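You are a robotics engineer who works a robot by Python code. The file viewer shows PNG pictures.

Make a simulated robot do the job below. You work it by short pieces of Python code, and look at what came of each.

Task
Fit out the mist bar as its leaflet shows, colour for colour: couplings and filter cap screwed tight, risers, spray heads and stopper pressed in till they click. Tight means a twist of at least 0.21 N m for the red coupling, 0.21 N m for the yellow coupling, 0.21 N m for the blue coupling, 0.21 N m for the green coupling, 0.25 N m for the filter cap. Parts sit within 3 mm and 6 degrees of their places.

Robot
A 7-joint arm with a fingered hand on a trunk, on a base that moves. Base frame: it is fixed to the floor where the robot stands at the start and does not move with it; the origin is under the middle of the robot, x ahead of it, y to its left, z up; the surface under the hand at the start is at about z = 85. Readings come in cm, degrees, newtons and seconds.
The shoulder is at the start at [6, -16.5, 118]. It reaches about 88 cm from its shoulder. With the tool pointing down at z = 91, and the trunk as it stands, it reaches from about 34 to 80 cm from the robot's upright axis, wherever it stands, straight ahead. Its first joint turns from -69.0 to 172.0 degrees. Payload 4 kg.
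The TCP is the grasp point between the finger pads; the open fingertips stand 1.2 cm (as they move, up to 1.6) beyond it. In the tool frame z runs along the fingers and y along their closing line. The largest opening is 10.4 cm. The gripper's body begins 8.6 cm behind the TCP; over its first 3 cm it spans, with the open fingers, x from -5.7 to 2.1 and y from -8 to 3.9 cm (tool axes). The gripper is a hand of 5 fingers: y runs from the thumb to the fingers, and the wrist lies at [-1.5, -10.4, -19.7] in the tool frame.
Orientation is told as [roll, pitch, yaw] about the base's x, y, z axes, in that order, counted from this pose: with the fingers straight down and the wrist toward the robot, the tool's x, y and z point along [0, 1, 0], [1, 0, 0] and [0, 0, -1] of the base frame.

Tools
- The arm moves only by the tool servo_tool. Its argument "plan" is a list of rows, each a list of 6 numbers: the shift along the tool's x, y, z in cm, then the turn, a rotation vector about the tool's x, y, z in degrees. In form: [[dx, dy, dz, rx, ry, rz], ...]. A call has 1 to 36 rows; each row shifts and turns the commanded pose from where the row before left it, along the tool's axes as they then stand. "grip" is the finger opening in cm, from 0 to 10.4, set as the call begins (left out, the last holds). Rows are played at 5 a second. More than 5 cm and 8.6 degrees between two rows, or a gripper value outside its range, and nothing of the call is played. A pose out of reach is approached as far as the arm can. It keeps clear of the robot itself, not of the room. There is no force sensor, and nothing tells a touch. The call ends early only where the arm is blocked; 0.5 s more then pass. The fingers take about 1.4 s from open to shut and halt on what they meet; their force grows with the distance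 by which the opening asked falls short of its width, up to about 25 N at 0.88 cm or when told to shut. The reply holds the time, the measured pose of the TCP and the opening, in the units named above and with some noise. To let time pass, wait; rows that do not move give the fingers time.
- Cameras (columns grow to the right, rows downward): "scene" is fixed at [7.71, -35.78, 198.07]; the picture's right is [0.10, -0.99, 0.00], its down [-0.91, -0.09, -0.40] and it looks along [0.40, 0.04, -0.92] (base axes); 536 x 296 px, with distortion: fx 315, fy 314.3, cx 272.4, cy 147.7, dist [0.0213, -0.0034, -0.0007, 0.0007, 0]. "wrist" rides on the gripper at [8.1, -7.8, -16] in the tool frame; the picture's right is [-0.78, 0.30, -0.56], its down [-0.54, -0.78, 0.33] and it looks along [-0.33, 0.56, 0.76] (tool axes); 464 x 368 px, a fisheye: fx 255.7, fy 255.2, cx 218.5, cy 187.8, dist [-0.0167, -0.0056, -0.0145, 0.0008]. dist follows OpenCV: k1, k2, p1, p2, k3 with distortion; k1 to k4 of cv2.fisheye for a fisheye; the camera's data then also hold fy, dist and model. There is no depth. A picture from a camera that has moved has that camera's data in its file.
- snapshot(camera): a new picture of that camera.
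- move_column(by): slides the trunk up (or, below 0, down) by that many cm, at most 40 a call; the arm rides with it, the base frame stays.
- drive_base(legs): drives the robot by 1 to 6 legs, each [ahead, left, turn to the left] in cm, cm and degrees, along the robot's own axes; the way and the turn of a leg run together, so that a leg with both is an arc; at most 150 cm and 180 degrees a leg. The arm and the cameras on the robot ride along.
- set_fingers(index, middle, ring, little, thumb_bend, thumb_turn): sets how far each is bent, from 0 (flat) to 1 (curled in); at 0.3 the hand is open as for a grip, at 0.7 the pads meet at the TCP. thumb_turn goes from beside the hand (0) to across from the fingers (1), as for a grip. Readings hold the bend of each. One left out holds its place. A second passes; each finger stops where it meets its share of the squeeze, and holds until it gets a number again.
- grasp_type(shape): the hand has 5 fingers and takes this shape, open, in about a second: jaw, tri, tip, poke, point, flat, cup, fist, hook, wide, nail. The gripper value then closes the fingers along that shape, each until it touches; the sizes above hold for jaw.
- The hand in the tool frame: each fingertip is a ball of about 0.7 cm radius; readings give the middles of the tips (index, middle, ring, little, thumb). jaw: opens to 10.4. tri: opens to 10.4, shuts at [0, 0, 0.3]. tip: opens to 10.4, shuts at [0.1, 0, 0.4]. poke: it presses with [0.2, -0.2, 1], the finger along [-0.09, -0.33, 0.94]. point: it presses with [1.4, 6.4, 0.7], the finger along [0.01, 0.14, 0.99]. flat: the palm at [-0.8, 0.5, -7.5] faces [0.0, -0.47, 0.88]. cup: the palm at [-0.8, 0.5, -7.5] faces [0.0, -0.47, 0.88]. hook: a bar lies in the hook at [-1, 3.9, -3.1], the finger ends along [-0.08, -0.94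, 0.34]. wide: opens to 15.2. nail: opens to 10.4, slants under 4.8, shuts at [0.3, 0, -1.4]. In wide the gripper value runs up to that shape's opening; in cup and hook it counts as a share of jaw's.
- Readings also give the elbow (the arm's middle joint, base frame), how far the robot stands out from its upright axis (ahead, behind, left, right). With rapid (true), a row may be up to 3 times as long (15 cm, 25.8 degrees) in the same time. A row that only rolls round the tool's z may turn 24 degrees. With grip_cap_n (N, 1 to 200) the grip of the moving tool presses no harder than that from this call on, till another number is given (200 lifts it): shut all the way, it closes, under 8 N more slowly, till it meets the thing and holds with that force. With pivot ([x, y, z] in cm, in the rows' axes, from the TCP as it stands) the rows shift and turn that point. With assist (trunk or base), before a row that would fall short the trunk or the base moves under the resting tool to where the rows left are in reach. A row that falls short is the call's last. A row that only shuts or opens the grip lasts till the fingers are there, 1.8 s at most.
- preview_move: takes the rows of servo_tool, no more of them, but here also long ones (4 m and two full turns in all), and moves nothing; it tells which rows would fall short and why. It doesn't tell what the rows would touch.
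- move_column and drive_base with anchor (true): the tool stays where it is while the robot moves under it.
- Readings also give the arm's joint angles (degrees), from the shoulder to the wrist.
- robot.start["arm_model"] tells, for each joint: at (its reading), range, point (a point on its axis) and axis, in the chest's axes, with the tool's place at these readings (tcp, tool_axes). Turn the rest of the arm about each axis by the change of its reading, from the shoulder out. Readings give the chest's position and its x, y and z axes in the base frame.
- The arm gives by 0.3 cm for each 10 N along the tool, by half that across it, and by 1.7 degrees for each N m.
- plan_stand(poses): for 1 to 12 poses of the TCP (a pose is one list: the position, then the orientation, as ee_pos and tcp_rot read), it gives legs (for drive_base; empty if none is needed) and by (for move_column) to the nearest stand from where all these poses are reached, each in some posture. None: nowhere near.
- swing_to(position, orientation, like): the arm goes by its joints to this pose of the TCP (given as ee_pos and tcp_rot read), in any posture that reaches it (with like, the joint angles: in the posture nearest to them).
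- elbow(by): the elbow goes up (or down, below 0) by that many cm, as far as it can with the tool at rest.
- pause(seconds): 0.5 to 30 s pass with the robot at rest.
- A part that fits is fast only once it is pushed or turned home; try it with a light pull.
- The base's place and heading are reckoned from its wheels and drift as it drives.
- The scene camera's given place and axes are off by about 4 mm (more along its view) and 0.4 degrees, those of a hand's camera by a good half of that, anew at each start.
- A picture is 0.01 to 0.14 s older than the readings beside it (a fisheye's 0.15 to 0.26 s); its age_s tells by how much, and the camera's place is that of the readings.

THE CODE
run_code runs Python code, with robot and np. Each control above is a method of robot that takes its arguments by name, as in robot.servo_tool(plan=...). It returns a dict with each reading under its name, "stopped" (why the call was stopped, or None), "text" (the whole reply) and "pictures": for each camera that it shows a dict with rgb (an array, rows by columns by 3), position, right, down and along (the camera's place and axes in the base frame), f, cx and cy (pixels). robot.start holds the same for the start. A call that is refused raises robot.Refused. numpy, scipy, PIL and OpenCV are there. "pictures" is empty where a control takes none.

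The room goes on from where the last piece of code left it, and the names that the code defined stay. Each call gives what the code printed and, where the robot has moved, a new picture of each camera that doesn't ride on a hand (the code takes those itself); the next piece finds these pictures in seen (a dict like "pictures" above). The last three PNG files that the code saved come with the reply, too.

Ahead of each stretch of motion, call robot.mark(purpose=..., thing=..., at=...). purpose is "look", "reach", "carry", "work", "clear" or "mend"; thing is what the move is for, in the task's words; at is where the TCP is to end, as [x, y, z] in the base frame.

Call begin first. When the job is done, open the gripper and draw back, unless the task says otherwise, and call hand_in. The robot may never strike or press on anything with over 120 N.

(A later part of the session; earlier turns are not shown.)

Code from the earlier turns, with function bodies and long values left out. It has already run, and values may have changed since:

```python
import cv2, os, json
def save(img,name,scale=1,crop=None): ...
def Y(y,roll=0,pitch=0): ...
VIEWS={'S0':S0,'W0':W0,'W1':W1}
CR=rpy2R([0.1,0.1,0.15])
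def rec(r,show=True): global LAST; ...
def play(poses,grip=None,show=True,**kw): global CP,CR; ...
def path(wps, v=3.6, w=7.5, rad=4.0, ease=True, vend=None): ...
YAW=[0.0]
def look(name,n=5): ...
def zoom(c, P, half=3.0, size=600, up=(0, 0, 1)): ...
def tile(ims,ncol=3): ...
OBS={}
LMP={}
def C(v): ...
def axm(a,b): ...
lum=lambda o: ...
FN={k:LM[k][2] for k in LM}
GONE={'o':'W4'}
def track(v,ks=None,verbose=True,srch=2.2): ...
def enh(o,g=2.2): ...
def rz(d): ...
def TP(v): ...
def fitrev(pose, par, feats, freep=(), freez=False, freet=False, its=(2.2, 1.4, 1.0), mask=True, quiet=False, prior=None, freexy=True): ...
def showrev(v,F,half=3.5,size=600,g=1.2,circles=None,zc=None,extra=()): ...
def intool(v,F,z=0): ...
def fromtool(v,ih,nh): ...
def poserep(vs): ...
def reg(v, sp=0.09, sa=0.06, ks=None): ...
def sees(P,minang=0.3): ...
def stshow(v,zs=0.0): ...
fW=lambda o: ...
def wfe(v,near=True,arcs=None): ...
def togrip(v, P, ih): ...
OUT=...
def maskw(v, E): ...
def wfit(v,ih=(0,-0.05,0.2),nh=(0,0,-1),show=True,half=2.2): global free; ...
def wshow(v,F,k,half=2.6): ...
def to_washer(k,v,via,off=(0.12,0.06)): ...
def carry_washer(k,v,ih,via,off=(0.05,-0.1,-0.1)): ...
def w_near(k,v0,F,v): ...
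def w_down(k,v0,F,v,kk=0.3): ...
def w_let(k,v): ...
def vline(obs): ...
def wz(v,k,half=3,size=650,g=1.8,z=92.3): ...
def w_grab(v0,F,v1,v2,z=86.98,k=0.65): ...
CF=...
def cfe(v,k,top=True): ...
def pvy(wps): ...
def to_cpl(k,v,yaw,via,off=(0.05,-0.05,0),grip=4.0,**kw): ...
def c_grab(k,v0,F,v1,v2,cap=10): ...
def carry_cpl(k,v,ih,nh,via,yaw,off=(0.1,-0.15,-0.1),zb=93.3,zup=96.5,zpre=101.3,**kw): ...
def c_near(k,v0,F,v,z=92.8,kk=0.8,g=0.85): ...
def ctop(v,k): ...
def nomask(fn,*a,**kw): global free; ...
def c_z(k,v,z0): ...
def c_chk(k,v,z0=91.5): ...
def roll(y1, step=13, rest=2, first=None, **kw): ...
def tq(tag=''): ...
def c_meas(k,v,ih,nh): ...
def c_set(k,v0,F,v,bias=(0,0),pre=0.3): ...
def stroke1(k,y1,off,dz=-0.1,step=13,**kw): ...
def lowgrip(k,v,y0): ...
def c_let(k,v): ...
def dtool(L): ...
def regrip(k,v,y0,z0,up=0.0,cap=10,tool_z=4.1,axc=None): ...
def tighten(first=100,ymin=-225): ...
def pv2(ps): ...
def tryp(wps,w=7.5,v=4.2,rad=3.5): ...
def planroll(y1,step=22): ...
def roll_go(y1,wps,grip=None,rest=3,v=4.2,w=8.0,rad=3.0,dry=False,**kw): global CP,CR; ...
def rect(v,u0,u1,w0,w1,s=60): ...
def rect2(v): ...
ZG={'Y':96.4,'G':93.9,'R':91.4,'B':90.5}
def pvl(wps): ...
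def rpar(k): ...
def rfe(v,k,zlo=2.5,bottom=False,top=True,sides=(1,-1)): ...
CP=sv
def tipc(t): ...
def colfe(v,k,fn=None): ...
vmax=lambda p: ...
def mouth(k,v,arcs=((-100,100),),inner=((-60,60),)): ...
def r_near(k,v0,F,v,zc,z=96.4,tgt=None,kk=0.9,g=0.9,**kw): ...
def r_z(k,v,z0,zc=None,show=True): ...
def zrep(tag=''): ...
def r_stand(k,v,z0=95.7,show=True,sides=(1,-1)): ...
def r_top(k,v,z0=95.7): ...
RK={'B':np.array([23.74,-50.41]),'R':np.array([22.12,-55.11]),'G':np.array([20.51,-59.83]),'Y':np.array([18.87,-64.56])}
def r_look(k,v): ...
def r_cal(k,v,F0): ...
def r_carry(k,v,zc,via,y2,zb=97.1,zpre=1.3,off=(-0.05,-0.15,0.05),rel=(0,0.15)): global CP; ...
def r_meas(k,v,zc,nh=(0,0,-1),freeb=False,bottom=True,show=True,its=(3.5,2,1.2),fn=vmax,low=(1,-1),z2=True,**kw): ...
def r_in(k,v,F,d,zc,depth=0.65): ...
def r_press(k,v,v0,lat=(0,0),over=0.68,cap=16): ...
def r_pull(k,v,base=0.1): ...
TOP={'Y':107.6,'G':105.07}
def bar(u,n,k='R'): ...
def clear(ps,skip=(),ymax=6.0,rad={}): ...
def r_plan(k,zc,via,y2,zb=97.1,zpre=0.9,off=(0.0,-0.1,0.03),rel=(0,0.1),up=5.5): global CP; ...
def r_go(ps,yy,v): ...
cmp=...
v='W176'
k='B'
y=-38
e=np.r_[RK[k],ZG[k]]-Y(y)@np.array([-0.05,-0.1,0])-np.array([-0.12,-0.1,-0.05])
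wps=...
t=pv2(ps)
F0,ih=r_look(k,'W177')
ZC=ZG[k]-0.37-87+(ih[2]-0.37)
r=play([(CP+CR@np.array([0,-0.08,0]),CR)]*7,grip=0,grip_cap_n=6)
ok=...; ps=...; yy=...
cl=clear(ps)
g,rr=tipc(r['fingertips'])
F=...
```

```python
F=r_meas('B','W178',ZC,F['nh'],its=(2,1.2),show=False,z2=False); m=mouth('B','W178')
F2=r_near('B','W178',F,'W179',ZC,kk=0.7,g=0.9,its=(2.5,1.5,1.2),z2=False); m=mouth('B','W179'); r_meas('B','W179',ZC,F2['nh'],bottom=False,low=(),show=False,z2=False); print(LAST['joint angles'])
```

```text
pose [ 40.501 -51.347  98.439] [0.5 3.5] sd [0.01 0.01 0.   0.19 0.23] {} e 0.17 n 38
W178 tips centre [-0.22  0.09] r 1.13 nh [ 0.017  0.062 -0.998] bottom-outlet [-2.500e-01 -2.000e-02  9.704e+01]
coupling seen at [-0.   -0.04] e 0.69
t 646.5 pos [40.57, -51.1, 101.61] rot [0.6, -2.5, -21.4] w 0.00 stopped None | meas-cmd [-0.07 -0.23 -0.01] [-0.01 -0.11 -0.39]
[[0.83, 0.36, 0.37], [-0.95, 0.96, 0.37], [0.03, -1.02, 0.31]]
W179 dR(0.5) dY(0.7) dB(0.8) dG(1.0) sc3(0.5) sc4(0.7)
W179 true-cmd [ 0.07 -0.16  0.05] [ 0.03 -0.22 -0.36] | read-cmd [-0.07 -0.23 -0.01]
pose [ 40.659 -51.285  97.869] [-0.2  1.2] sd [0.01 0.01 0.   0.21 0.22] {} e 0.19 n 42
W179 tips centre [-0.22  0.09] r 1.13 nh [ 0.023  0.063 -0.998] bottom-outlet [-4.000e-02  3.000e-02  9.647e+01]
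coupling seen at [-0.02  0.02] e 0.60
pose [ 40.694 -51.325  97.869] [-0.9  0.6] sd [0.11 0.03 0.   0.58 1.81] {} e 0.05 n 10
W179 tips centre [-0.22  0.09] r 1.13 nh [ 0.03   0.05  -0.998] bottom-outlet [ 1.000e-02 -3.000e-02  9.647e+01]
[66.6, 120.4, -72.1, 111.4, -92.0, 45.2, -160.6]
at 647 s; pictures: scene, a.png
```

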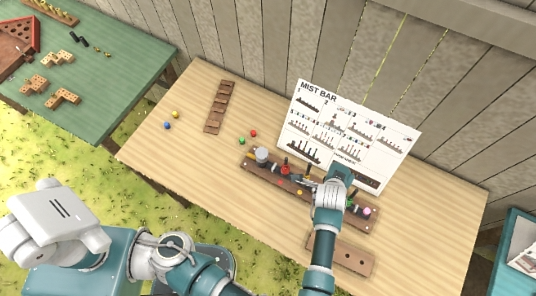

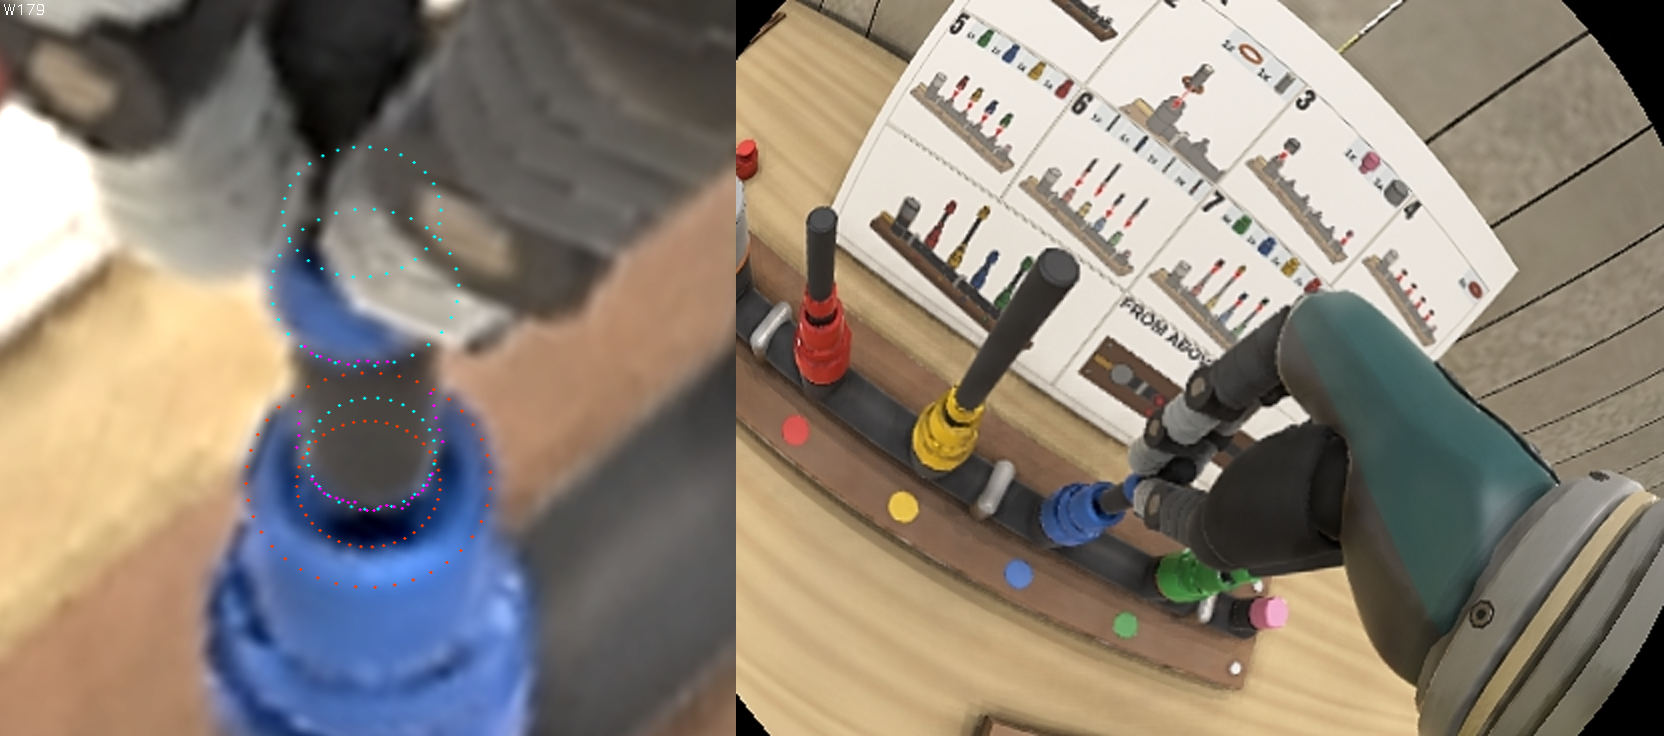

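```python
robot.mark(purpose='work',thing='blue riser',at=[float(OUT['B'][0]),float(OUT['B'][1]),99.3])
zrep('before'); p1=CP.copy(); D=F2['bot'][2]-95.95+0.65
r=play([(p1+[0,0,-a*D],CR) for a in (0.1,0.4,0.75,1,1,1,1)],show=False); zrep('in')
v='W180'; c=look(v,5); track(v,srch=3); reg(v); poserep([v]); F3=r_meas('B',v,ZC,F2['nh'],bottom=False,low=(),its=(2.5,1.5,1.2),z2=False)
```

```text
before cmd z 101.62 read 101.61 (-0.01) cam (0.01) xy [-0.07 -0.23] w 0.0 [[0.83, 0.36, 0.37], [-0.95, 0.96, 0.37], [0.03, -1.02, 0.31]]
in cmd z 100.45 read 100.50 (0.05) cam (0.09) xy [-0.08 -0.17] w 0.21 [[0.93, 0.29, 0.34], [-0.95, 0.96, 0.37], [0.03, -1.02, 0.31]]
W180 dR(0.8) dY(1.0) dB(1.0) dG(1.0) sc3(1.2) sc4(1.3)
W180 true-cmd [ 0.07 -0.17  0.01] [-0.03 -0.14 -0.35] | read-cmd [-0.08 -0.17  0.05]
pose [ 40.745 -51.446  96.67 ] [-3.6  0.7] sd [0.1  0.04 0.   0.74 1.7 ] {} e 0.18 n 12
W180 tips centre [-0.16  0.12] r 1.14 nh [ 0.072  0.032 -0.997] bottom-outlet [ 6.000e-02 -2.100e-01  9.527e+01]
at 648 s; pictures: scene, a.png
```

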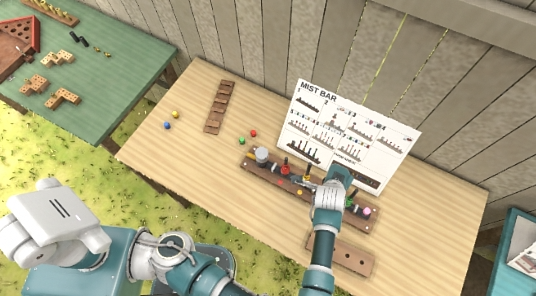

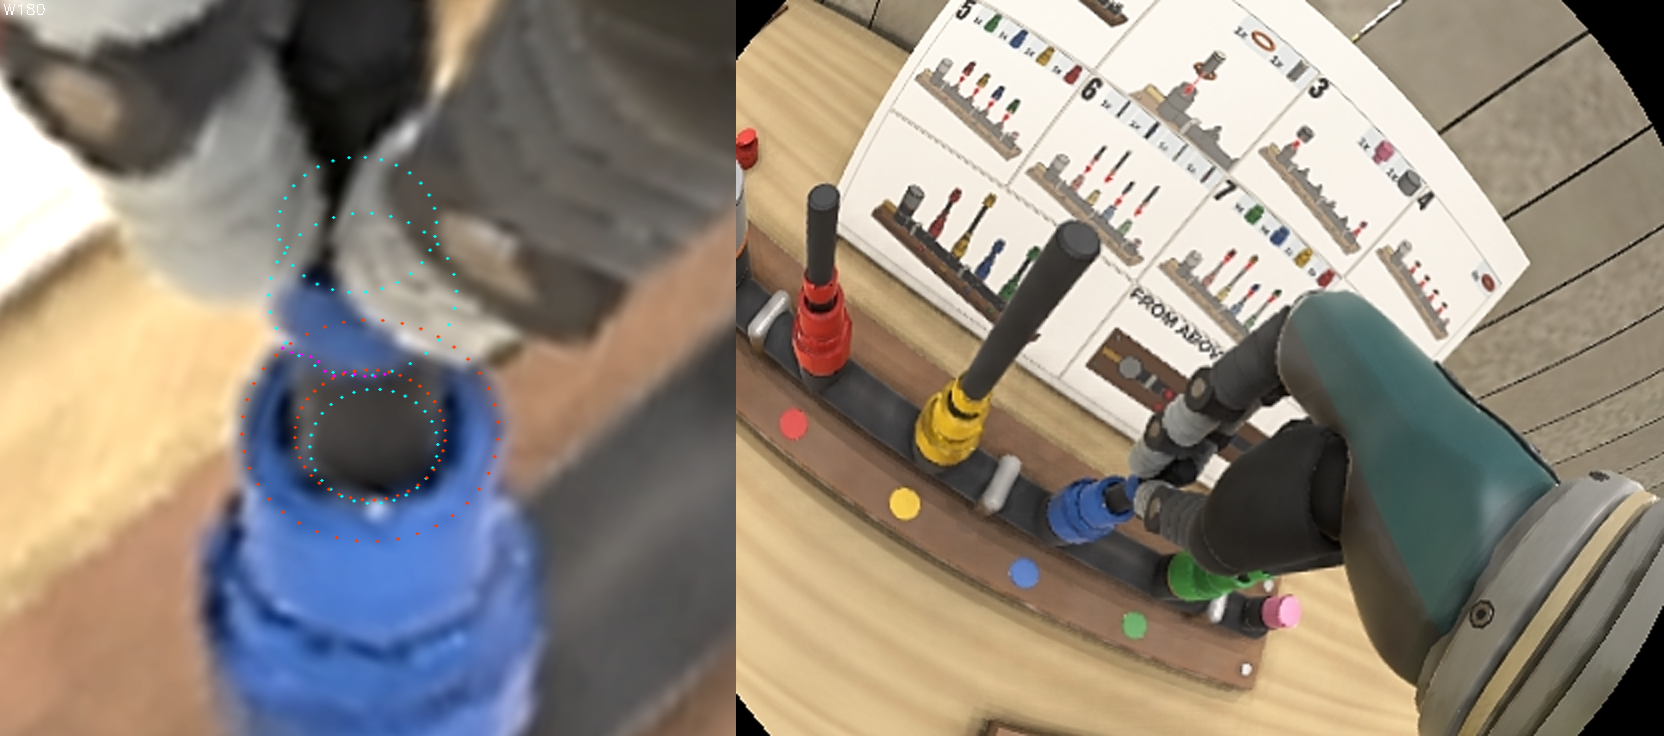

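```python
F4=r_press('B','W181','W180',over=0.6)
```

```text
W180 collar centre over mouth 2.59 foot z 95.36 grip height on rod 3.34 e 0.15
press by 1.71
pressed cmd z 98.74 read 99.12 (0.38) cam (0.31) xy [-0.04 -0.16] w 0.2 [[0.67, -0.31, 0.27], [-0.91, 0.93, 0.3], [0.02, -0.79, 0.21]]
W181 dR(1.0) dY(1.4) dB(1.3) dG(1.3) sc3(1.0) sc4(0.9)
W181 true-cmd [ 0.01 -0.18  0.33] [-0.21 -0.33 -0.41] | read-cmd [-0.04 -0.16  0.38]
W181 collar centre over mouth 1.34 foot z 94.11 grip height on rod 3.20 e 0.33
at 651 s; pictures: scene, a.png
```

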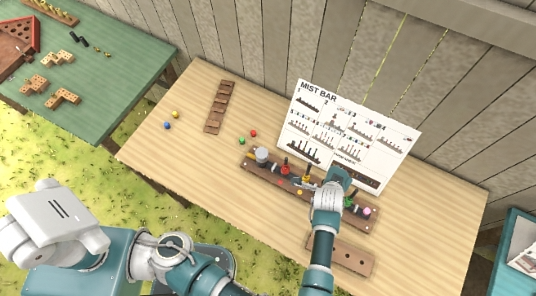

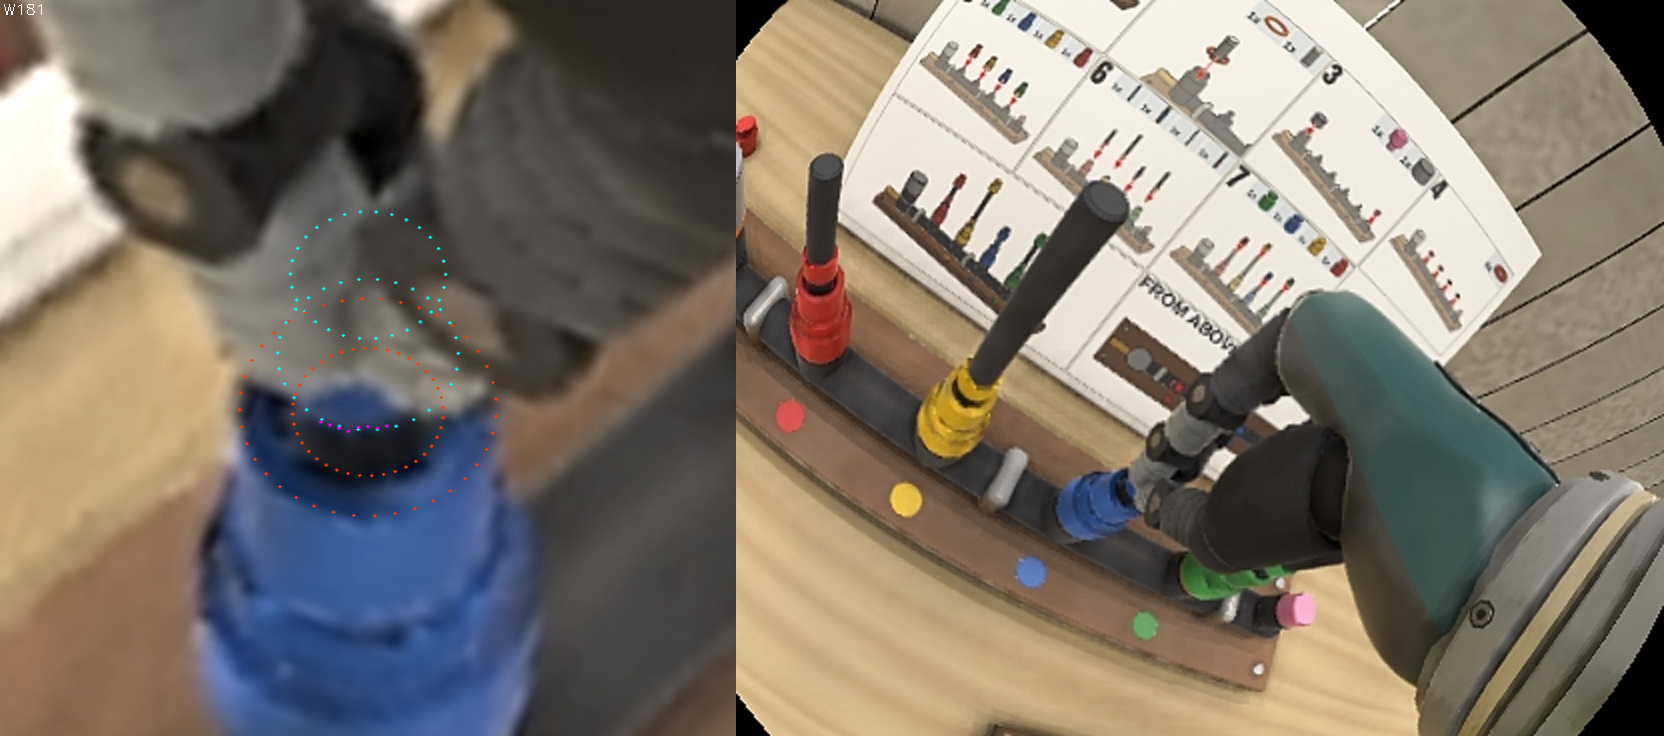

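```python
p1=CP.copy()
r=play([(p1+[0,0,-d],CR) for d in (0.15,0.27,0.27,0.27,0.27)],show=False); zrep('+0.27')
v='W182'; c=look(v,4); track(v,srch=3); reg(v); poserep([v]); F4=r_z('B',v,95.55,show=False)
F5=r_pull('B','W183',base=0.03); cmp('B',['W182','W183'],100.08)
```

```text
+0.27 cmd z 98.47 read 99.10 (0.63) cam (0.55) xy [-0.04 -0.19] w 0.22 [[0.66, -0.22, 0.1], [-0.91, 0.93, 0.3], [0.02, -0.79, 0.21]]
W182 dR(1.0) dY(1.3) dB(1.2) dG(1.3) sc3(1.0)
W182 true-cmd [ 0.01 -0.19  0.59] [-0.17 -0.38 -0.35] | read-cmd [-0.04 -0.19  0.63]
W182 collar centre over mouth 1.39 foot z 94.16 grip height on rod 3.13 e 0.48
unloaded cmd z 99.12 read 99.27 (0.15) cam (-0.03) xy [-0.19 -0.18] w 0.21 [[0.66, -0.22, 0.1], [-0.91, 0.93, 0.3], [0.0, -0.92, 0.19]]
pull cmd z 99.67 read 99.68 (0.01) cam (-0.08) xy [-0.11 -0.15] w 0.15 [[0.72, 0.16, 0.29], [-0.91, 1.05, 0.39], [0.02, -1.06, 0.37]]
tips (array([-0.42270103,  0.00482846,  0.35      ]), np.float64(1.1531885547527405))
W183 dR(0.2) dY(0.1) dB(0.3) dG(0.2) sc3(0.2) sc4(0.2)
W183 true-cmd [-0.01 -0.22 -0.09] [ 0.07 -0.17 -0.31] | read-cmd [-0.11 -0.15  0.01]
W183 collar centre over mouth 1.38 foot z 94.15 grip height on rod 3.67 e 0.10
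at 654 s; pictures: scene, a.png, b.png
```

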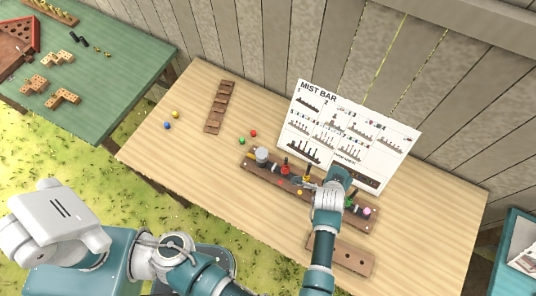

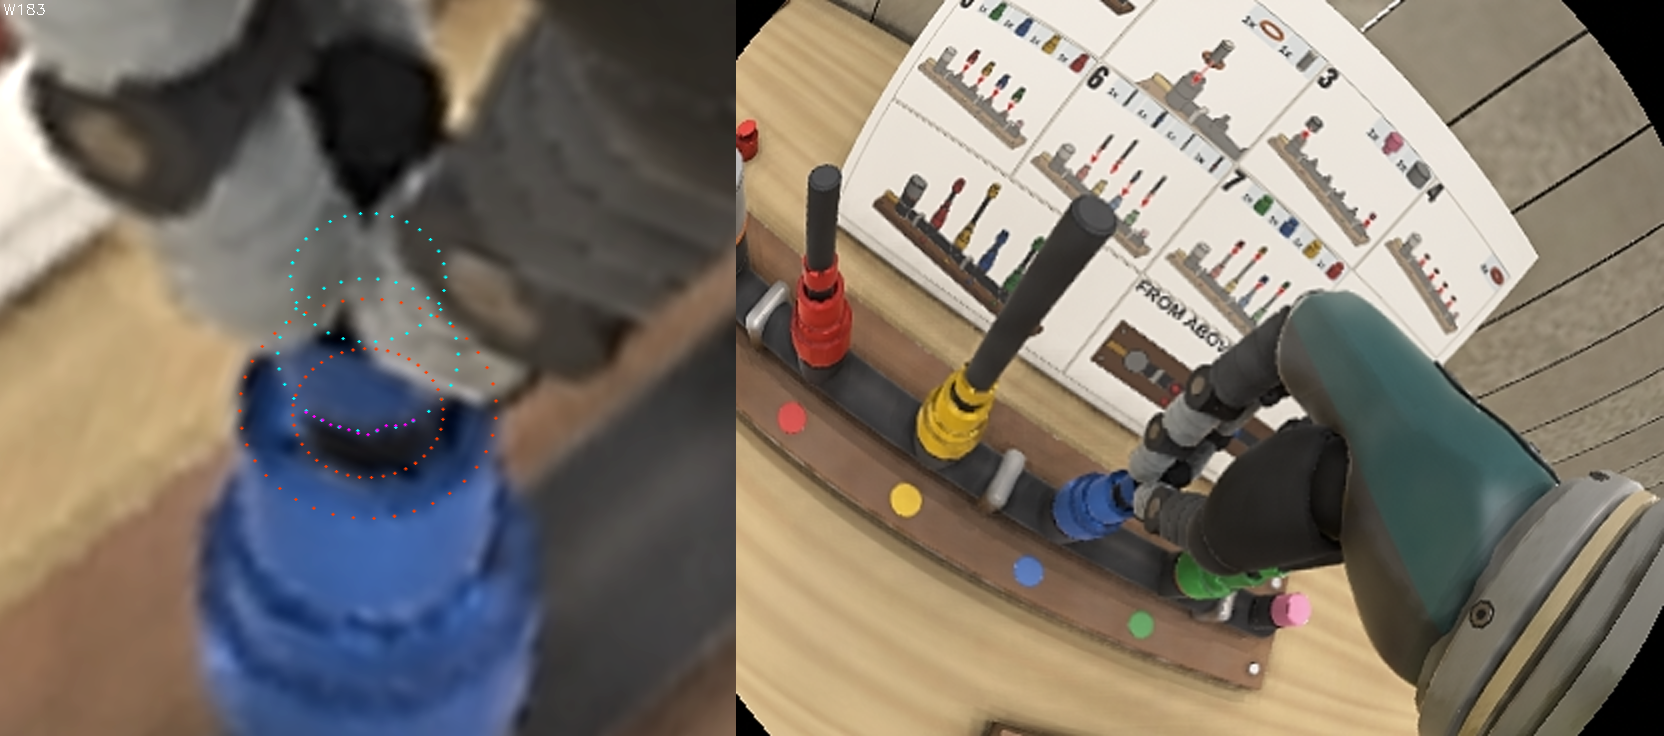

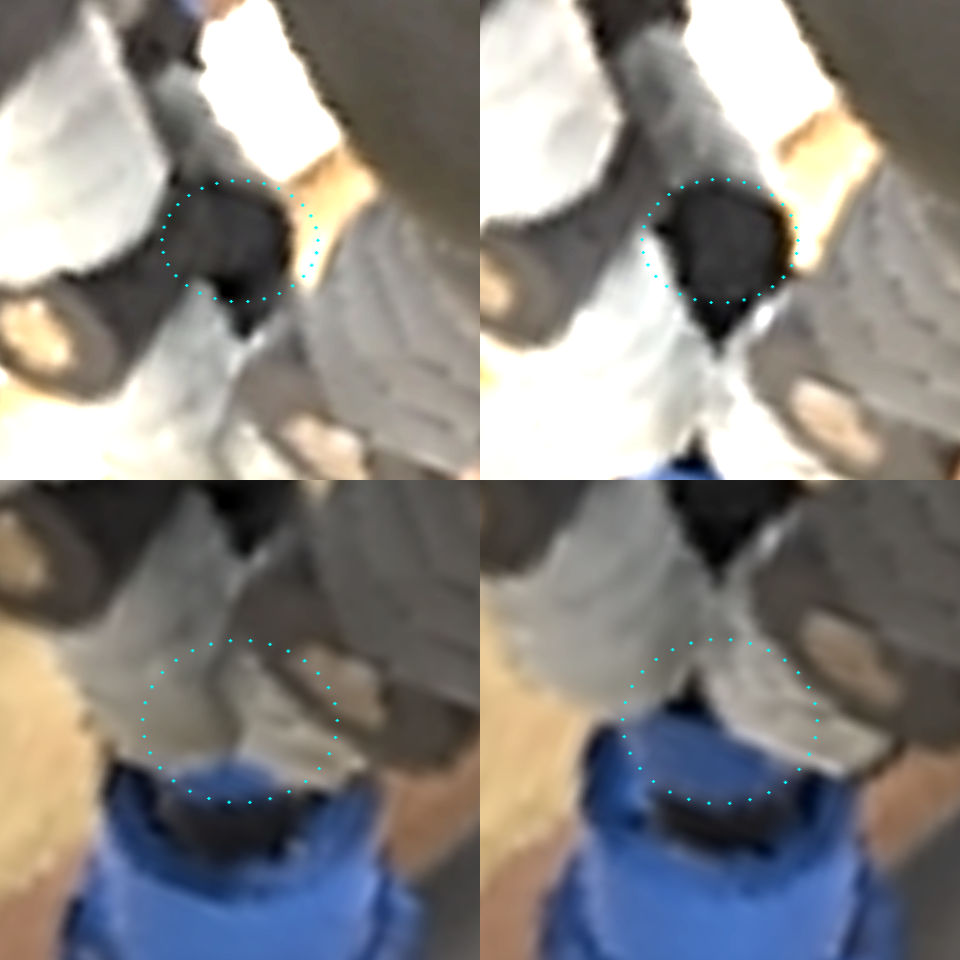

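```python
robot.mark(purpose='clear',thing='blue riser',at=[34,-48,103])
r=play([(CP.copy(),CR)]*4,grip=3.9,show=False); zrep('open')
v='W184'; c=look(v,4); track(v,srch=3); reg(v); poserep([v]); TOP['B']=r_top('B',v)
ims=[]
for kk in 'RGBY':
    P=LMP['h'+kk]-[0,0,1.3]; ss=sorted(sees(P),key=lambda t:t[1]); print(kk,np.round(LMP['h'+kk],2),ss[:8])
    lo=[t for t in ss if t[2]<50]
    for t in ss[:2]+lo[:3]:
        o=enh(zoom(C(t[0]),P,2.2,380)[0],1.3); cv2.putText(o,t[0],(3,14),0,0.5,(255,255,255),1); ims.append(o)
save(tile(ims,5),'a.png')
```

```text
open cmd z 99.67 read 99.82 (0.15) cam (0.01) xy [-0.15 -0.11] w 3.86 [[0.9, 2.66, 0.47], [-0.95, 2.72, 0.39], [-0.07, -2.71, 0.27]]
W184 dR(1.2) dY(0.7) dB(0.6) dG(0.3) sc4(0.7)
W184 true-cmd [ 0.03 -0.18  0.02] [-0.02 -0.19 -0.33] | read-cmd [-0.15 -0.11  0.15]
W184 top z 100.06 -> collar over mouth 1.37 e 0.15
R [ 62.84 -22.74  87.69] [('W17', 17.5, 73, 16), ('W44', 17.7, 74, 78), ('W43', 17.9, 74, 78), ('W42', 20.7, 76, 78), ('W18', 21.5, 74, 14), ('W11', 23.0, 84, -175), ('W11b', 23.0, 84, -175), ('W10', 23.1, 84, -176)]
G [ 59.09 -18.74  87.66] [('W44', 17.7, 74, 10), ('W43', 17.9, 74, 11), ('W17', 19.0, 61, -16), ('W42', 20.7, 77, 10), ('W18', 22.9, 65, -16), ('W11', 23.3, 79, -73), ('W11b', 23.3, 79, -73), ('W10', 23.4, 79, -72)]
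B [62.69 12.01 87.68] [('W28', 18.0, 72, 18), ('W112', 24.5, 50, 171), ('W113', 24.5, 50, 171), ('W111', 26.7, 53, 171), ('W2', 29.9, 72, -118), ('W7', 45.2, 41, -123), ('W7b', 45.2, 41, -123), ('W34', 47.4, 32, -122)]
Y [67.85  9.7  87.68] [('W28', 17.6, 77, 88), ('W4', 19.8, 56, -144), ('W5', 19.8, 55, -144), ('W6', 22.8, 61, -143), ('W3', 23.4, 62, -144), ('W112', 28.4, 41, 167), ('W113', 28.4, 41, 167), ('W111', 30.3, 45, 167)]
at 656 s; pictures: scene, a.png
```

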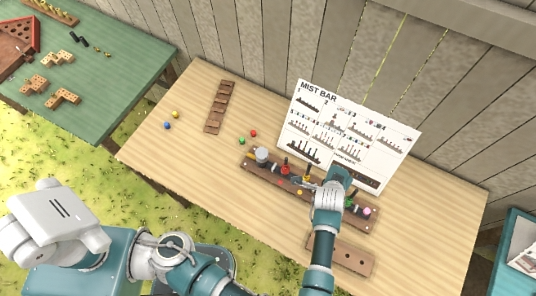

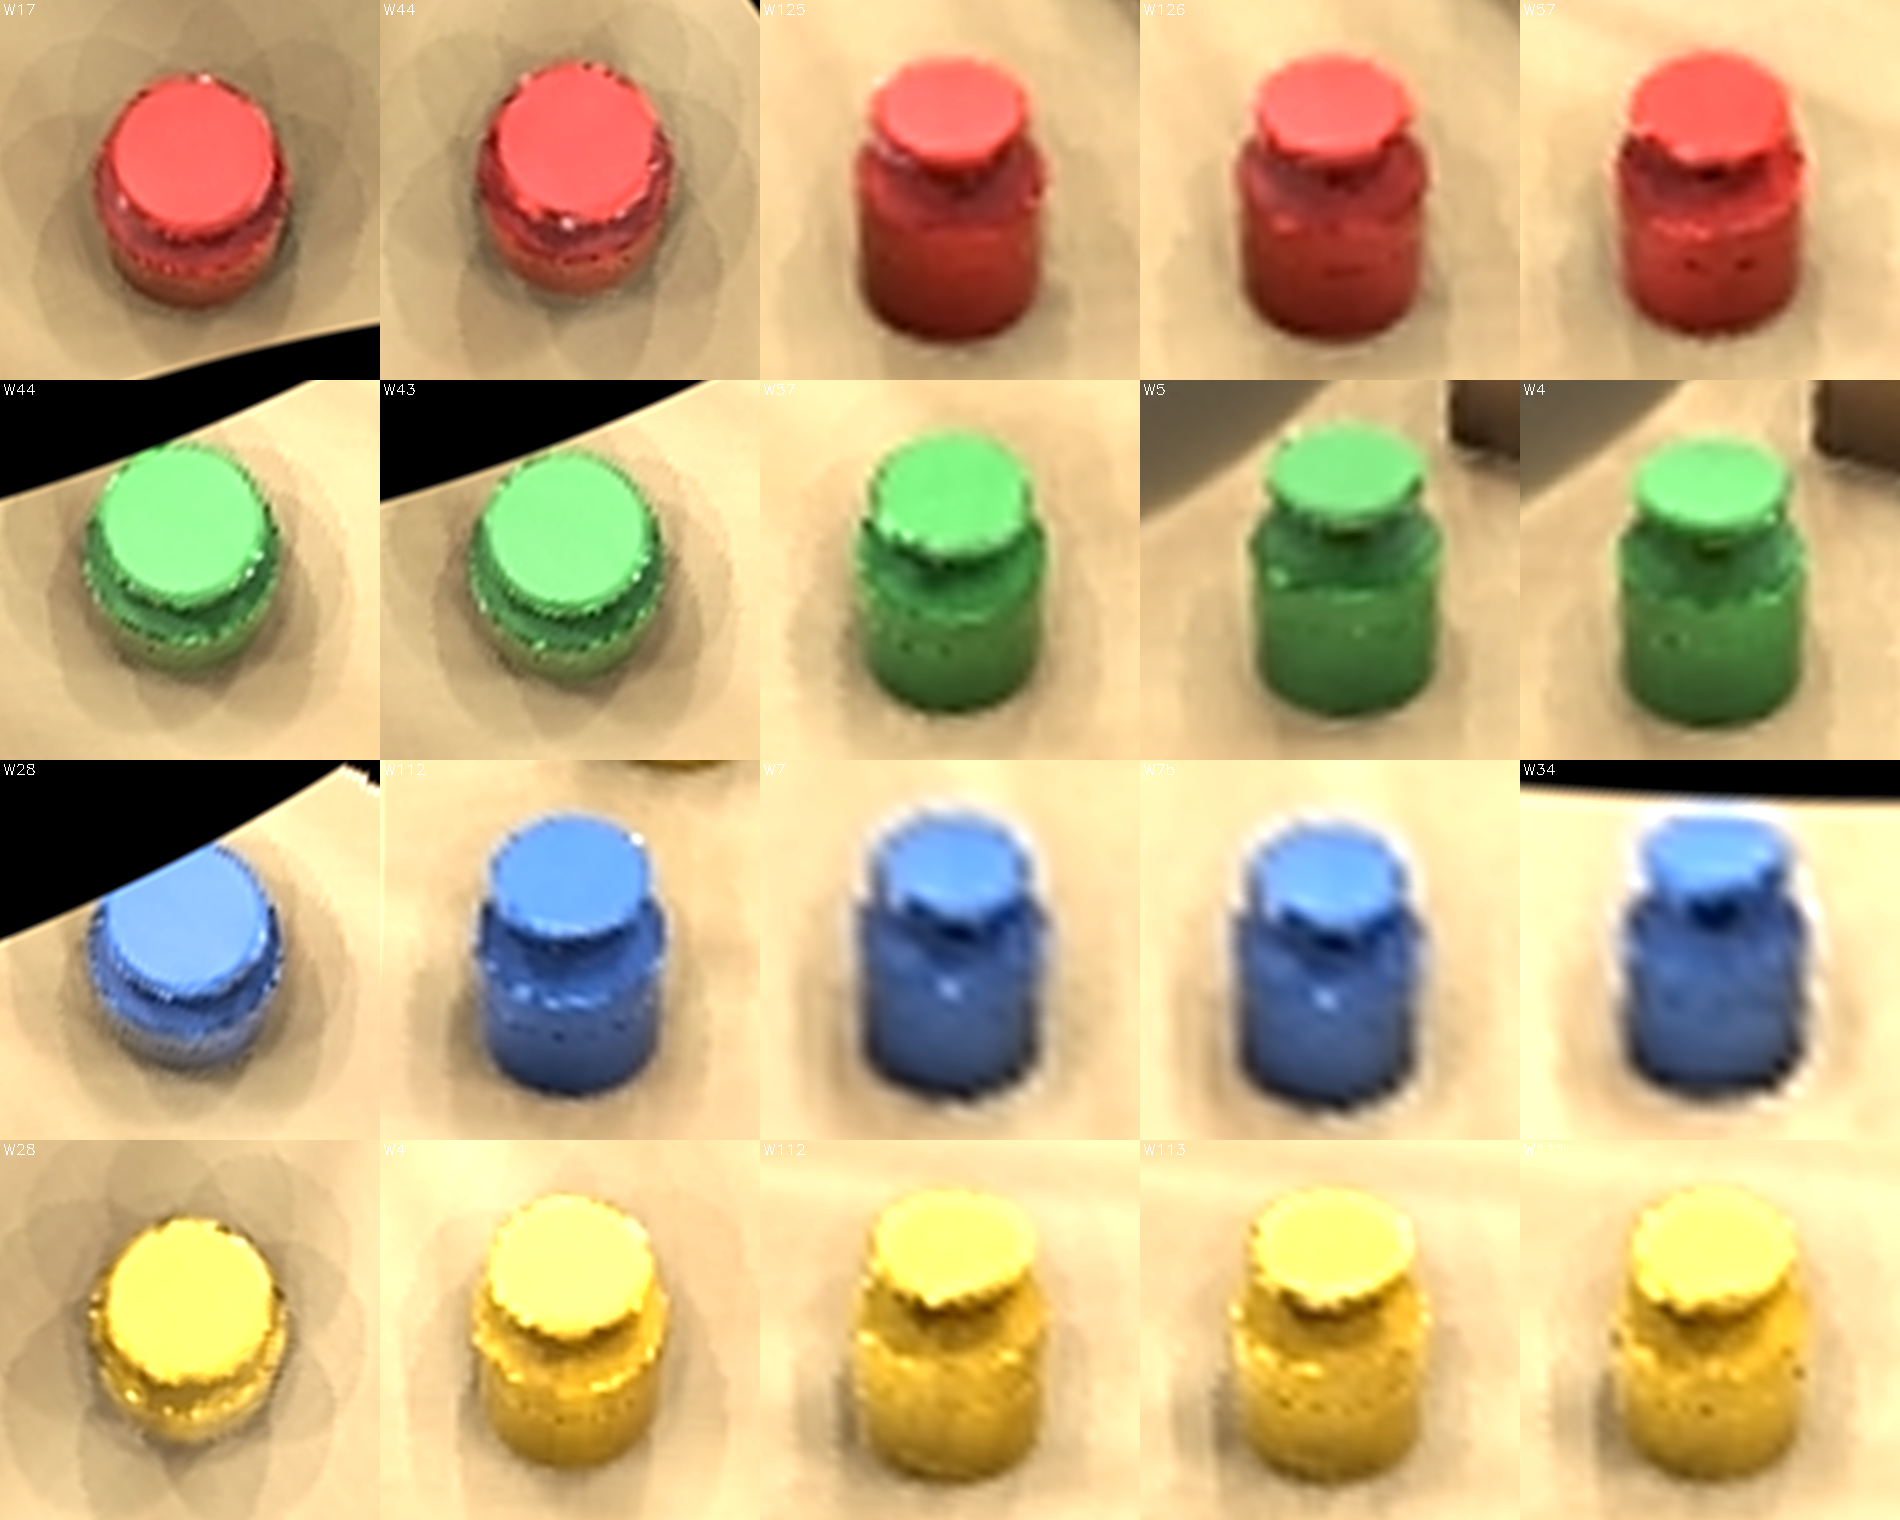

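```python
HP=dict(r0=1.07,zs=1.55,zt=2.68,rt=0.9,rb=1.05)
HK={}
for kk in 'RGBY':
    P=LMP['h'+kk]-[0,0,1.3]; ss=[t for t in sorted(sees(P),key=lambda t:t[1]) if t[1]<36 and t[2]<66 and any((l,t[0]) in OBS for l in LMP)][:12]; fe=[]
    for t in ss:
        v_=t[0]; fe+=[('c',v_,'zt','rt',[(110,250)],1,CF[kk]),('c',v_,'zt','rt',[(-50,50)],1,lum),('s',v_,(0.3,1.3),'r0',(1,-1),1,CF[kk]),('c',v_,0.0,'rb',[(-60,60)],1,CF[kk])]
    F=fitrev([*P[:2],85,0,0],HP,fe,freep=['r0','zt','rt','rb']); HK[kk]=F['pose'][:2].copy(); print(kk,[t[0] for t in ss])
for kk in 'BYRG':
    out=[]
    for y in (20,0,-20,-40,-60,-80,-100):
        t=pvl([((*bar(-0.5,-8,'B'),110),-25),((46,-25,110),-60),((*HK[kk],100),-60),((*HK[kk],92),y),((*HK[kk],86.4),y)]); out.append((y,t.startswith('every')))
    print(kk,out)
```

```text
pose [ 62.847 -22.742  85.   ] [0. 0.] sd [0. 0. 0. 0. 0.] {'r0': 1.06, 'zt': 2.71, 'rt': 0.88, 'rb': 1.08} e 0.26 n 854
R ['W125', 'W126', 'W21', 'W27', 'W20', 'W57', 'W124', 'W56', 'W55', 'W105', 'W51', 'W54']
pose [ 59.098 -18.735  85.   ] [0. 0.] sd [0. 0. 0. 0. 0.] {'r0': 1.05, 'zt': 2.65, 'rt': 0.9, 'rb': 1.07} e 0.29 n 783
G ['W17', 'W18', 'W57', 'W4', 'W56', 'W55', 'W105', 'W6', 'W3', 'W54', 'W38', 'W36']
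pose [62.649 12.013 85.   ] [0. 0.] sd [0.04 0.01 0.   0.   0.  ] {'r0': 1.06, 'zt': 2.7, 'rt': 0.9, 'rb': 1.06} e 0.14 n 218
B ['W112', 'W113', 'W111']
pose [67.879  9.744 85.   ] [0. 0.] sd [0.01 0.01 0.   0.   0.  ] {'r0': 1.11, 'zt': 2.66, 'rt': 0.96, 'rb': 1.12} e 0.46 n 406
Y ['W4', 'W6', 'W3', 'W112', 'W113', 'W111']
B [(20, True), (0, True), (-20, True), (-40, True), (-60, True), (-80, True), (-100, True)]
Y [(20, True), (0, True), (-20, True), (-40, True), (-60, True), (-80, True), (-100, True)]
R [(20, True), (0, True), (-20, True), (-40, True), (-60, True), (-80, True), (-100, True)]
G [(20, True), (0, True), (-20, True), (-40, True), (-60, True), (-80, True), (-100, True)]
at 656 s; pictures: scene
```

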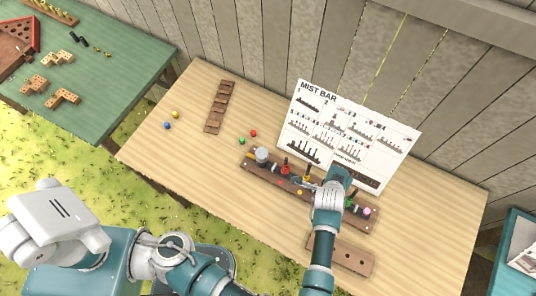

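```python
HP=dict(r0=1.06,zs=1.55,zt=2.69,rt=0.89,rb=1.07); HZ=1.08
def hfe(v,k,sides=(1,-1),bot=((-60,60),),back=((100,260),)):
    fe=[('c',v,'zt','rt',list(back),0),('c',v,'zt','rt',[(-70,70)],1,lum)]
    if sides: fe.append(('s',v,(0.3,1.3),'r0',sides,1,CF[k]))
    if bot: fe.append(('c',v,0.0,'rb',list(bot),1,CF[k]))
    return fe
def h_look(k,v):
    c=look(v,4); track(v,srch=3,ks=[x for x in FN if x not in GONE and x!='h'+k]); reg(v); poserep([v])
    F=nomask(fitrev,[*HK[k],85,0,0],HP,hfe(v,k),its=(5,2.5,1.2)); ih=intool(v,F,HZ)[0]; print('in tool',np.round(ih,2))
    save(np.hstack([showrev(v,F,3.2,736,1.2,zc=1.3),cv2.resize(c['rgb'],None,fx=2,fy=2,interpolation=cv2.INTER_CUBIC)]),'a.png'); return F,ih
k='B'; y=-62
e=np.r_[HK[k],85+HZ+0.42]
wps=[((*CP[:2],111.0),-22),((50.5,-24,111),-42),((e[0]-1.0,e[1]-3,96),y),((e[0],e[1],91.5),y),(e,y)]
ps,yy=path(wps,4.2,7.5,3.0,True); ps+=[ps[-1]]*4; t=pv2(ps); cl=clear(ps,skip='B'); print(len(ps),t,cl)
if t.startswith('every') and min(c_[0] for c_ in cl.values())>1.2:
    robot.mark(purpose='reach',thing='blue spray head',at=[float(x) for x in e])
    r=play(ps); YAW[0]=yy; F0,ih=h_look(k,'W185')
```

```text
26 every row is in reach {'Y': (1.7, 3), 'G': (2.0, 0), 'R': (6.7, 7)}
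t 662.4 pos [63.05, 11.84, 86.52] rot [0.2, -0.1, -62.5] w 3.86 stopped None | meas-cmd [ 0.4  -0.17  0.02] [ 0.   -0.22 -0.5 ]
W185 
W185 true-cmd [ 0.3  -0.28  0.14] [-0.11 -0.34 -0.37] | read-cmd [ 0.4  -0.17  0.02]
pose [62.505 11.902 85.   ] [0. 0.] sd [0.01 0.01 0.   0.   0.  ] {} e 0.51 n 73
in tool [-0.32 -0.36  0.56]
at 662 s; pictures: scene, a.png
```

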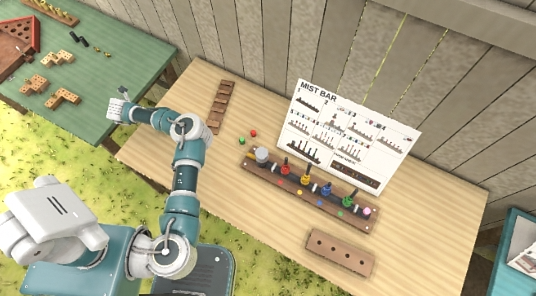

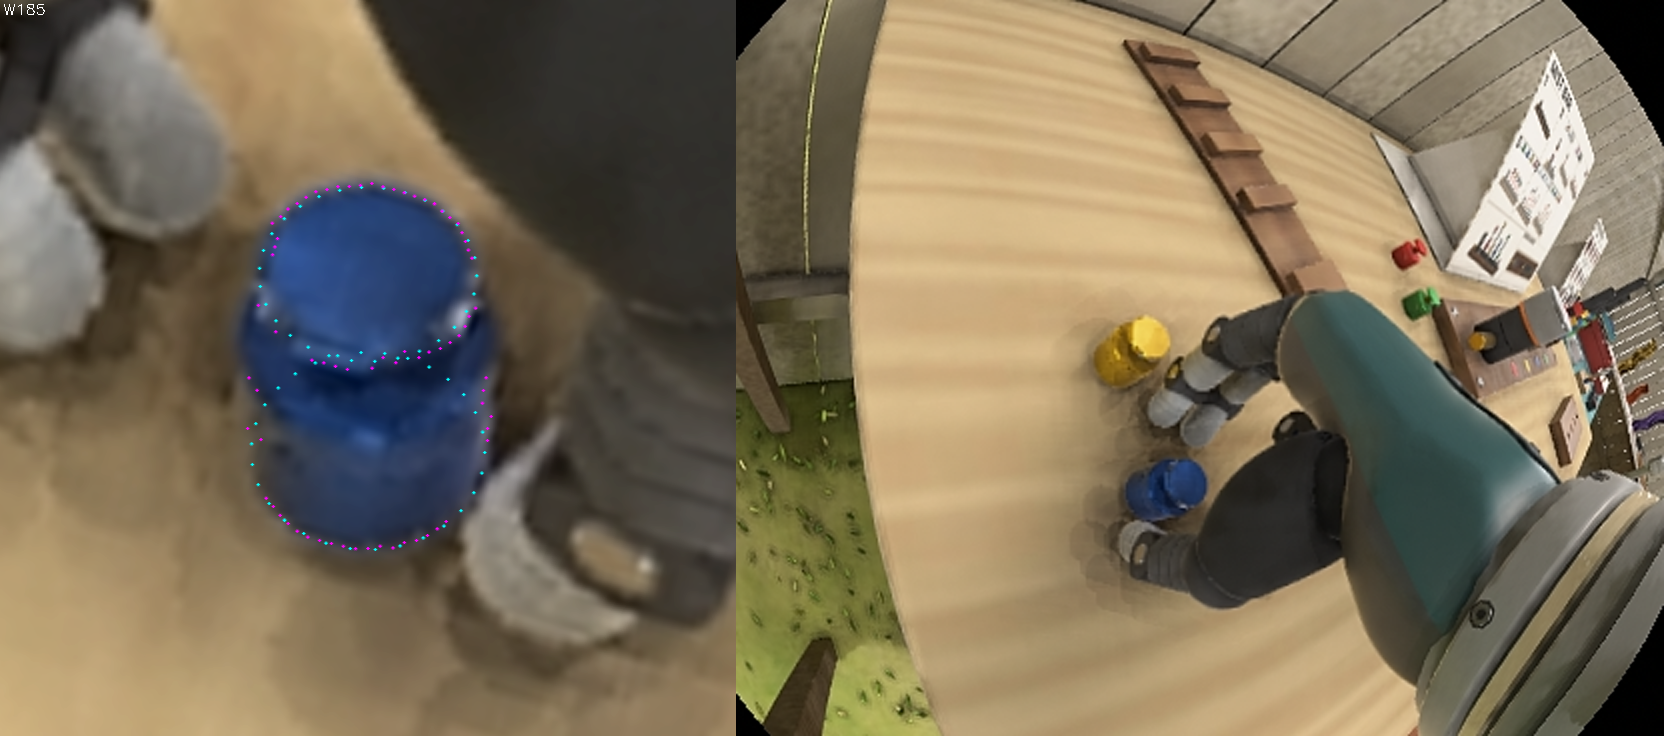

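```python
def h_grab(k,v,d,F0,cap=6,z0=85):
    p1=CP+CR@np.array(d,float)
    r=play([(p1,CR)]*2,show=False) if np.linalg.norm(d[:2])>0.25 else None
    r=play([(p1,CR)]*6,grip=0,grip_cap_n=cap,show=False); zrep('grip'); print(tipc(r['fingertips']))
    c=look(v,4); track(v,srch=3,ks=[x for x in FN if x not in GONE and x!='h'+k]); reg(v); poserep([v])
    F=nomask(fitrev,F0['pose'],HP,hfe(v,k,sides=(),bot=((-50,10),),back=((120,240),)),its=(5,2.5,1.2)); print('in tool',np.round(intool(v,F,HZ)[0],2))
    save(np.hstack([showrev(v,F,3.2,736,1.3,zc=1.3),cv2.resize(c['rgb'],None,fx=2,fy=2,interpolation=cv2.INTER_CUBIC)]),'a.png'); return F
Fy=nomask(fitrev,[*HK['Y'],85,0,0],HP,hfe('W185','Y'),its=(5,2.5,1.2),freez=True); print(HK['Y'])
Fb=nomask(fitrev,F0['pose'],HP,hfe('W185','B'),its=(2.5,1.2),freez=True)
F=h_grab('B','W186',(-0.24,-0.36,0.08),F0)
```

```text
pose [67.695  9.588 85.061] [0. 0.] sd [0.01 0.06 0.08 0.   0.  ] {} e 0.33 n 70
[67.87864281  9.74369533]
pose [62.511 11.912 85.018] [0. 0.] sd [0.03 0.05 0.09 0.   0.  ] {} e 0.49 n 73
grip cmd z 86.42 read 86.48 (0.06) cam (-0.10) xy [ 0.32 -0.15] w 1.44 [[0.86, 1.34, 0.4], [-0.73, 1.16, 0.37], [0.0, -1.67, 0.25]]
(array([ 0.21834262, -0.10452646,  0.34      ]), np.float64(1.5806267413584034))
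W186 
W186 true-cmd [ 0.21 -0.24 -0.1 ] [-0.12 -0.15 -0.23] | read-cmd [ 0.32 -0.15  0.06]
pose [62.625 12.152 85.   ] [0. 0.] sd [0.02 0.02 0.   0.   0.  ] {} e 0.49 n 52
in tool [ 0.21 -0.08  0.24]
at 666 s; pictures: scene, a.png
```

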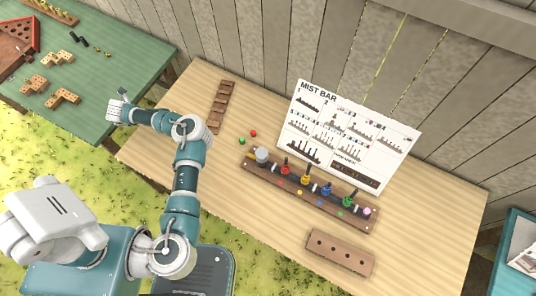

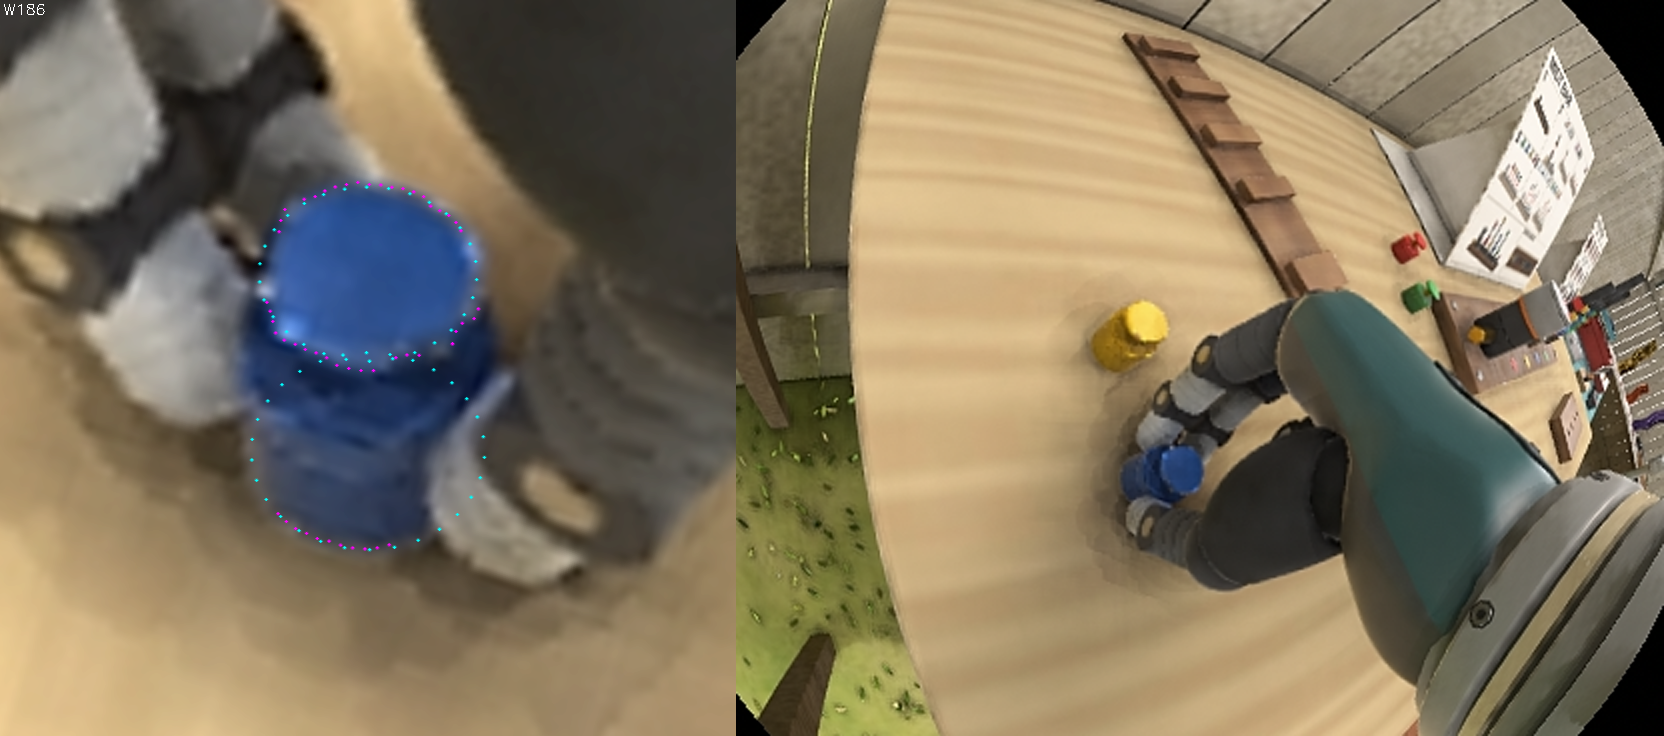

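```python
def h_plan(k,via,y2,gap=1.0,off=(0.05,-0.2,0.03),zt0=1.38,up=6):
    g=tipc(LAST['fingertips'])[0]; e=np.r_[OUT[k],TOP[k]+gap+zt0]-Y(y2)@np.r_[g[:2],0]-np.array(off)
    wp=[((CP[0],CP[1],CP[2]+up),YAW[0])]+[(p if p[0] is not None else (e[0],e[1],p[2]),y) for p,y in via]+[(e,y2)]
    ps,yy=path(wp,4.0,7.5,3.0,True); ps=[(CP+[0,0,0.6],CR.copy())]+ps
    # a slower last stretch
    ps=ps[:-1]+[(ps[-2][0]*0.3+ps[-1][0]*0.7,ps[-1][1])]+[ps[-1]]*4
    t=pv2(ps); cl=clear(ps,skip=k,rad=HRAD); print(len(ps),t,cl); return ps,yy,t.startswith('every') and min(c_[0] for c_ in cl.values())>0.9
HRAD={}
def h_meas(k,v,zb=1.38,show=True,its=(4,2,1.2),nh=(0,0,-1),sides=(),bot=((-54,12),),back=((110,250),),wz=0.08,rtop=None):
    g,rr=tipc(VIEWS[v]['tips']); g[2]=0.35; p,R=TP(v); G=p+R@g; nh=np.array(nh,float); zc=zb-0.35
    p0=fromtool(v,g-nh*zc,nh)
    def prior(y):
        d=R.T@(y[:3]+axm(*y[3:5])[:,2]*zc-G); return np.r_[d[:2]/0.12,d[2]/0.004]
    F=nomask(fitrev,p0,HP,hfe(v,k,sides=sides,bot=bot,back=back),freez=True,freet=True,its=its,prior=prior)
    A=axm(*F['pose'][3:5]); F['bot']=F['pose'][:3].copy(); F['n']=A[:,2]; F['nh']=R.T@A[:,2]
    print(v,'tips centre',np.round(g[:2],2),'r %.2f'%rr,'axis at grip',np.round(intool(v,F,zc)[0],2),'nh',np.round(F['nh'],3),'bottom-riser top',np.round(F['bot']-np.r_[OUT[k],TOP[k]],2))
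    if show:
        ex=[(np.r_[OUT[k],TOP[k]-d],0.6) for d in (0.1,1.5)]
        save(np.hstack([showrev(v,F,3.4,736,1.3,zc=0.3,extra=ex),cv2.resize(VIEWS[v]['rgb'],None,fx=2,fy=2,interpolation=cv2.INTER_CUBIC)]),'a.png')
    return F
GONE['hB']='W185'
ps,yy,ok=h_plan('B',[((60.5,4,101),-60),((50.5,-24,111.3),-42),((None,None,111.3),-22)],-21)
if ok:
    robot.mark(purpose='carry',thing='blue spray head',at=[float(OUT['B'][0]),float(OUT['B'][1]),100.3])
    r_go(ps,yy,'W187'); F=h_meas('B','W187')
```

```text
28 every row is in reach {'Y': (2.0, 16), 'G': (1.5, 22), 'R': (7.0, 16)}
t 671.9 pos [40.52, -51.67, 102.56] rot [-0.2, -0.2, -21.2] w 1.61 stopped None | meas-cmd [-0.12 -0.31  0.15] [-0.26 -0.11 -0.2 ]
[[0.86, 1.34, 0.4], [-0.73, 1.16, 0.37], [0.13, -1.65, 0.3]] [138.7, 118.2, -108.5, 109.0, -111.2, 84.2, -169.6]
W187 dR(0.8) dY(0.4) dB(0.7) dG(0.7) sc4(1.0)
W187 true-cmd [ 0.03 -0.34  0.1 ] [-0.36 -0.31 -0.23] | read-cmd [-0.12 -0.31  0.15]
pose [ 40.761 -51.533 101.13 ] [0.2 0.7] sd [0.05 0.02 0.   0.63 1.08] {} e 0.46 n 55
W187 tips centre [ 0.22 -0.09] r 1.57 axis at grip [0.19 0.03 0.35] nh [-0.004  0.019 -1.   ] bottom-riser top [ 0.09 -0.21  1.07]
at 672 s; pictures: scene, a.png
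```

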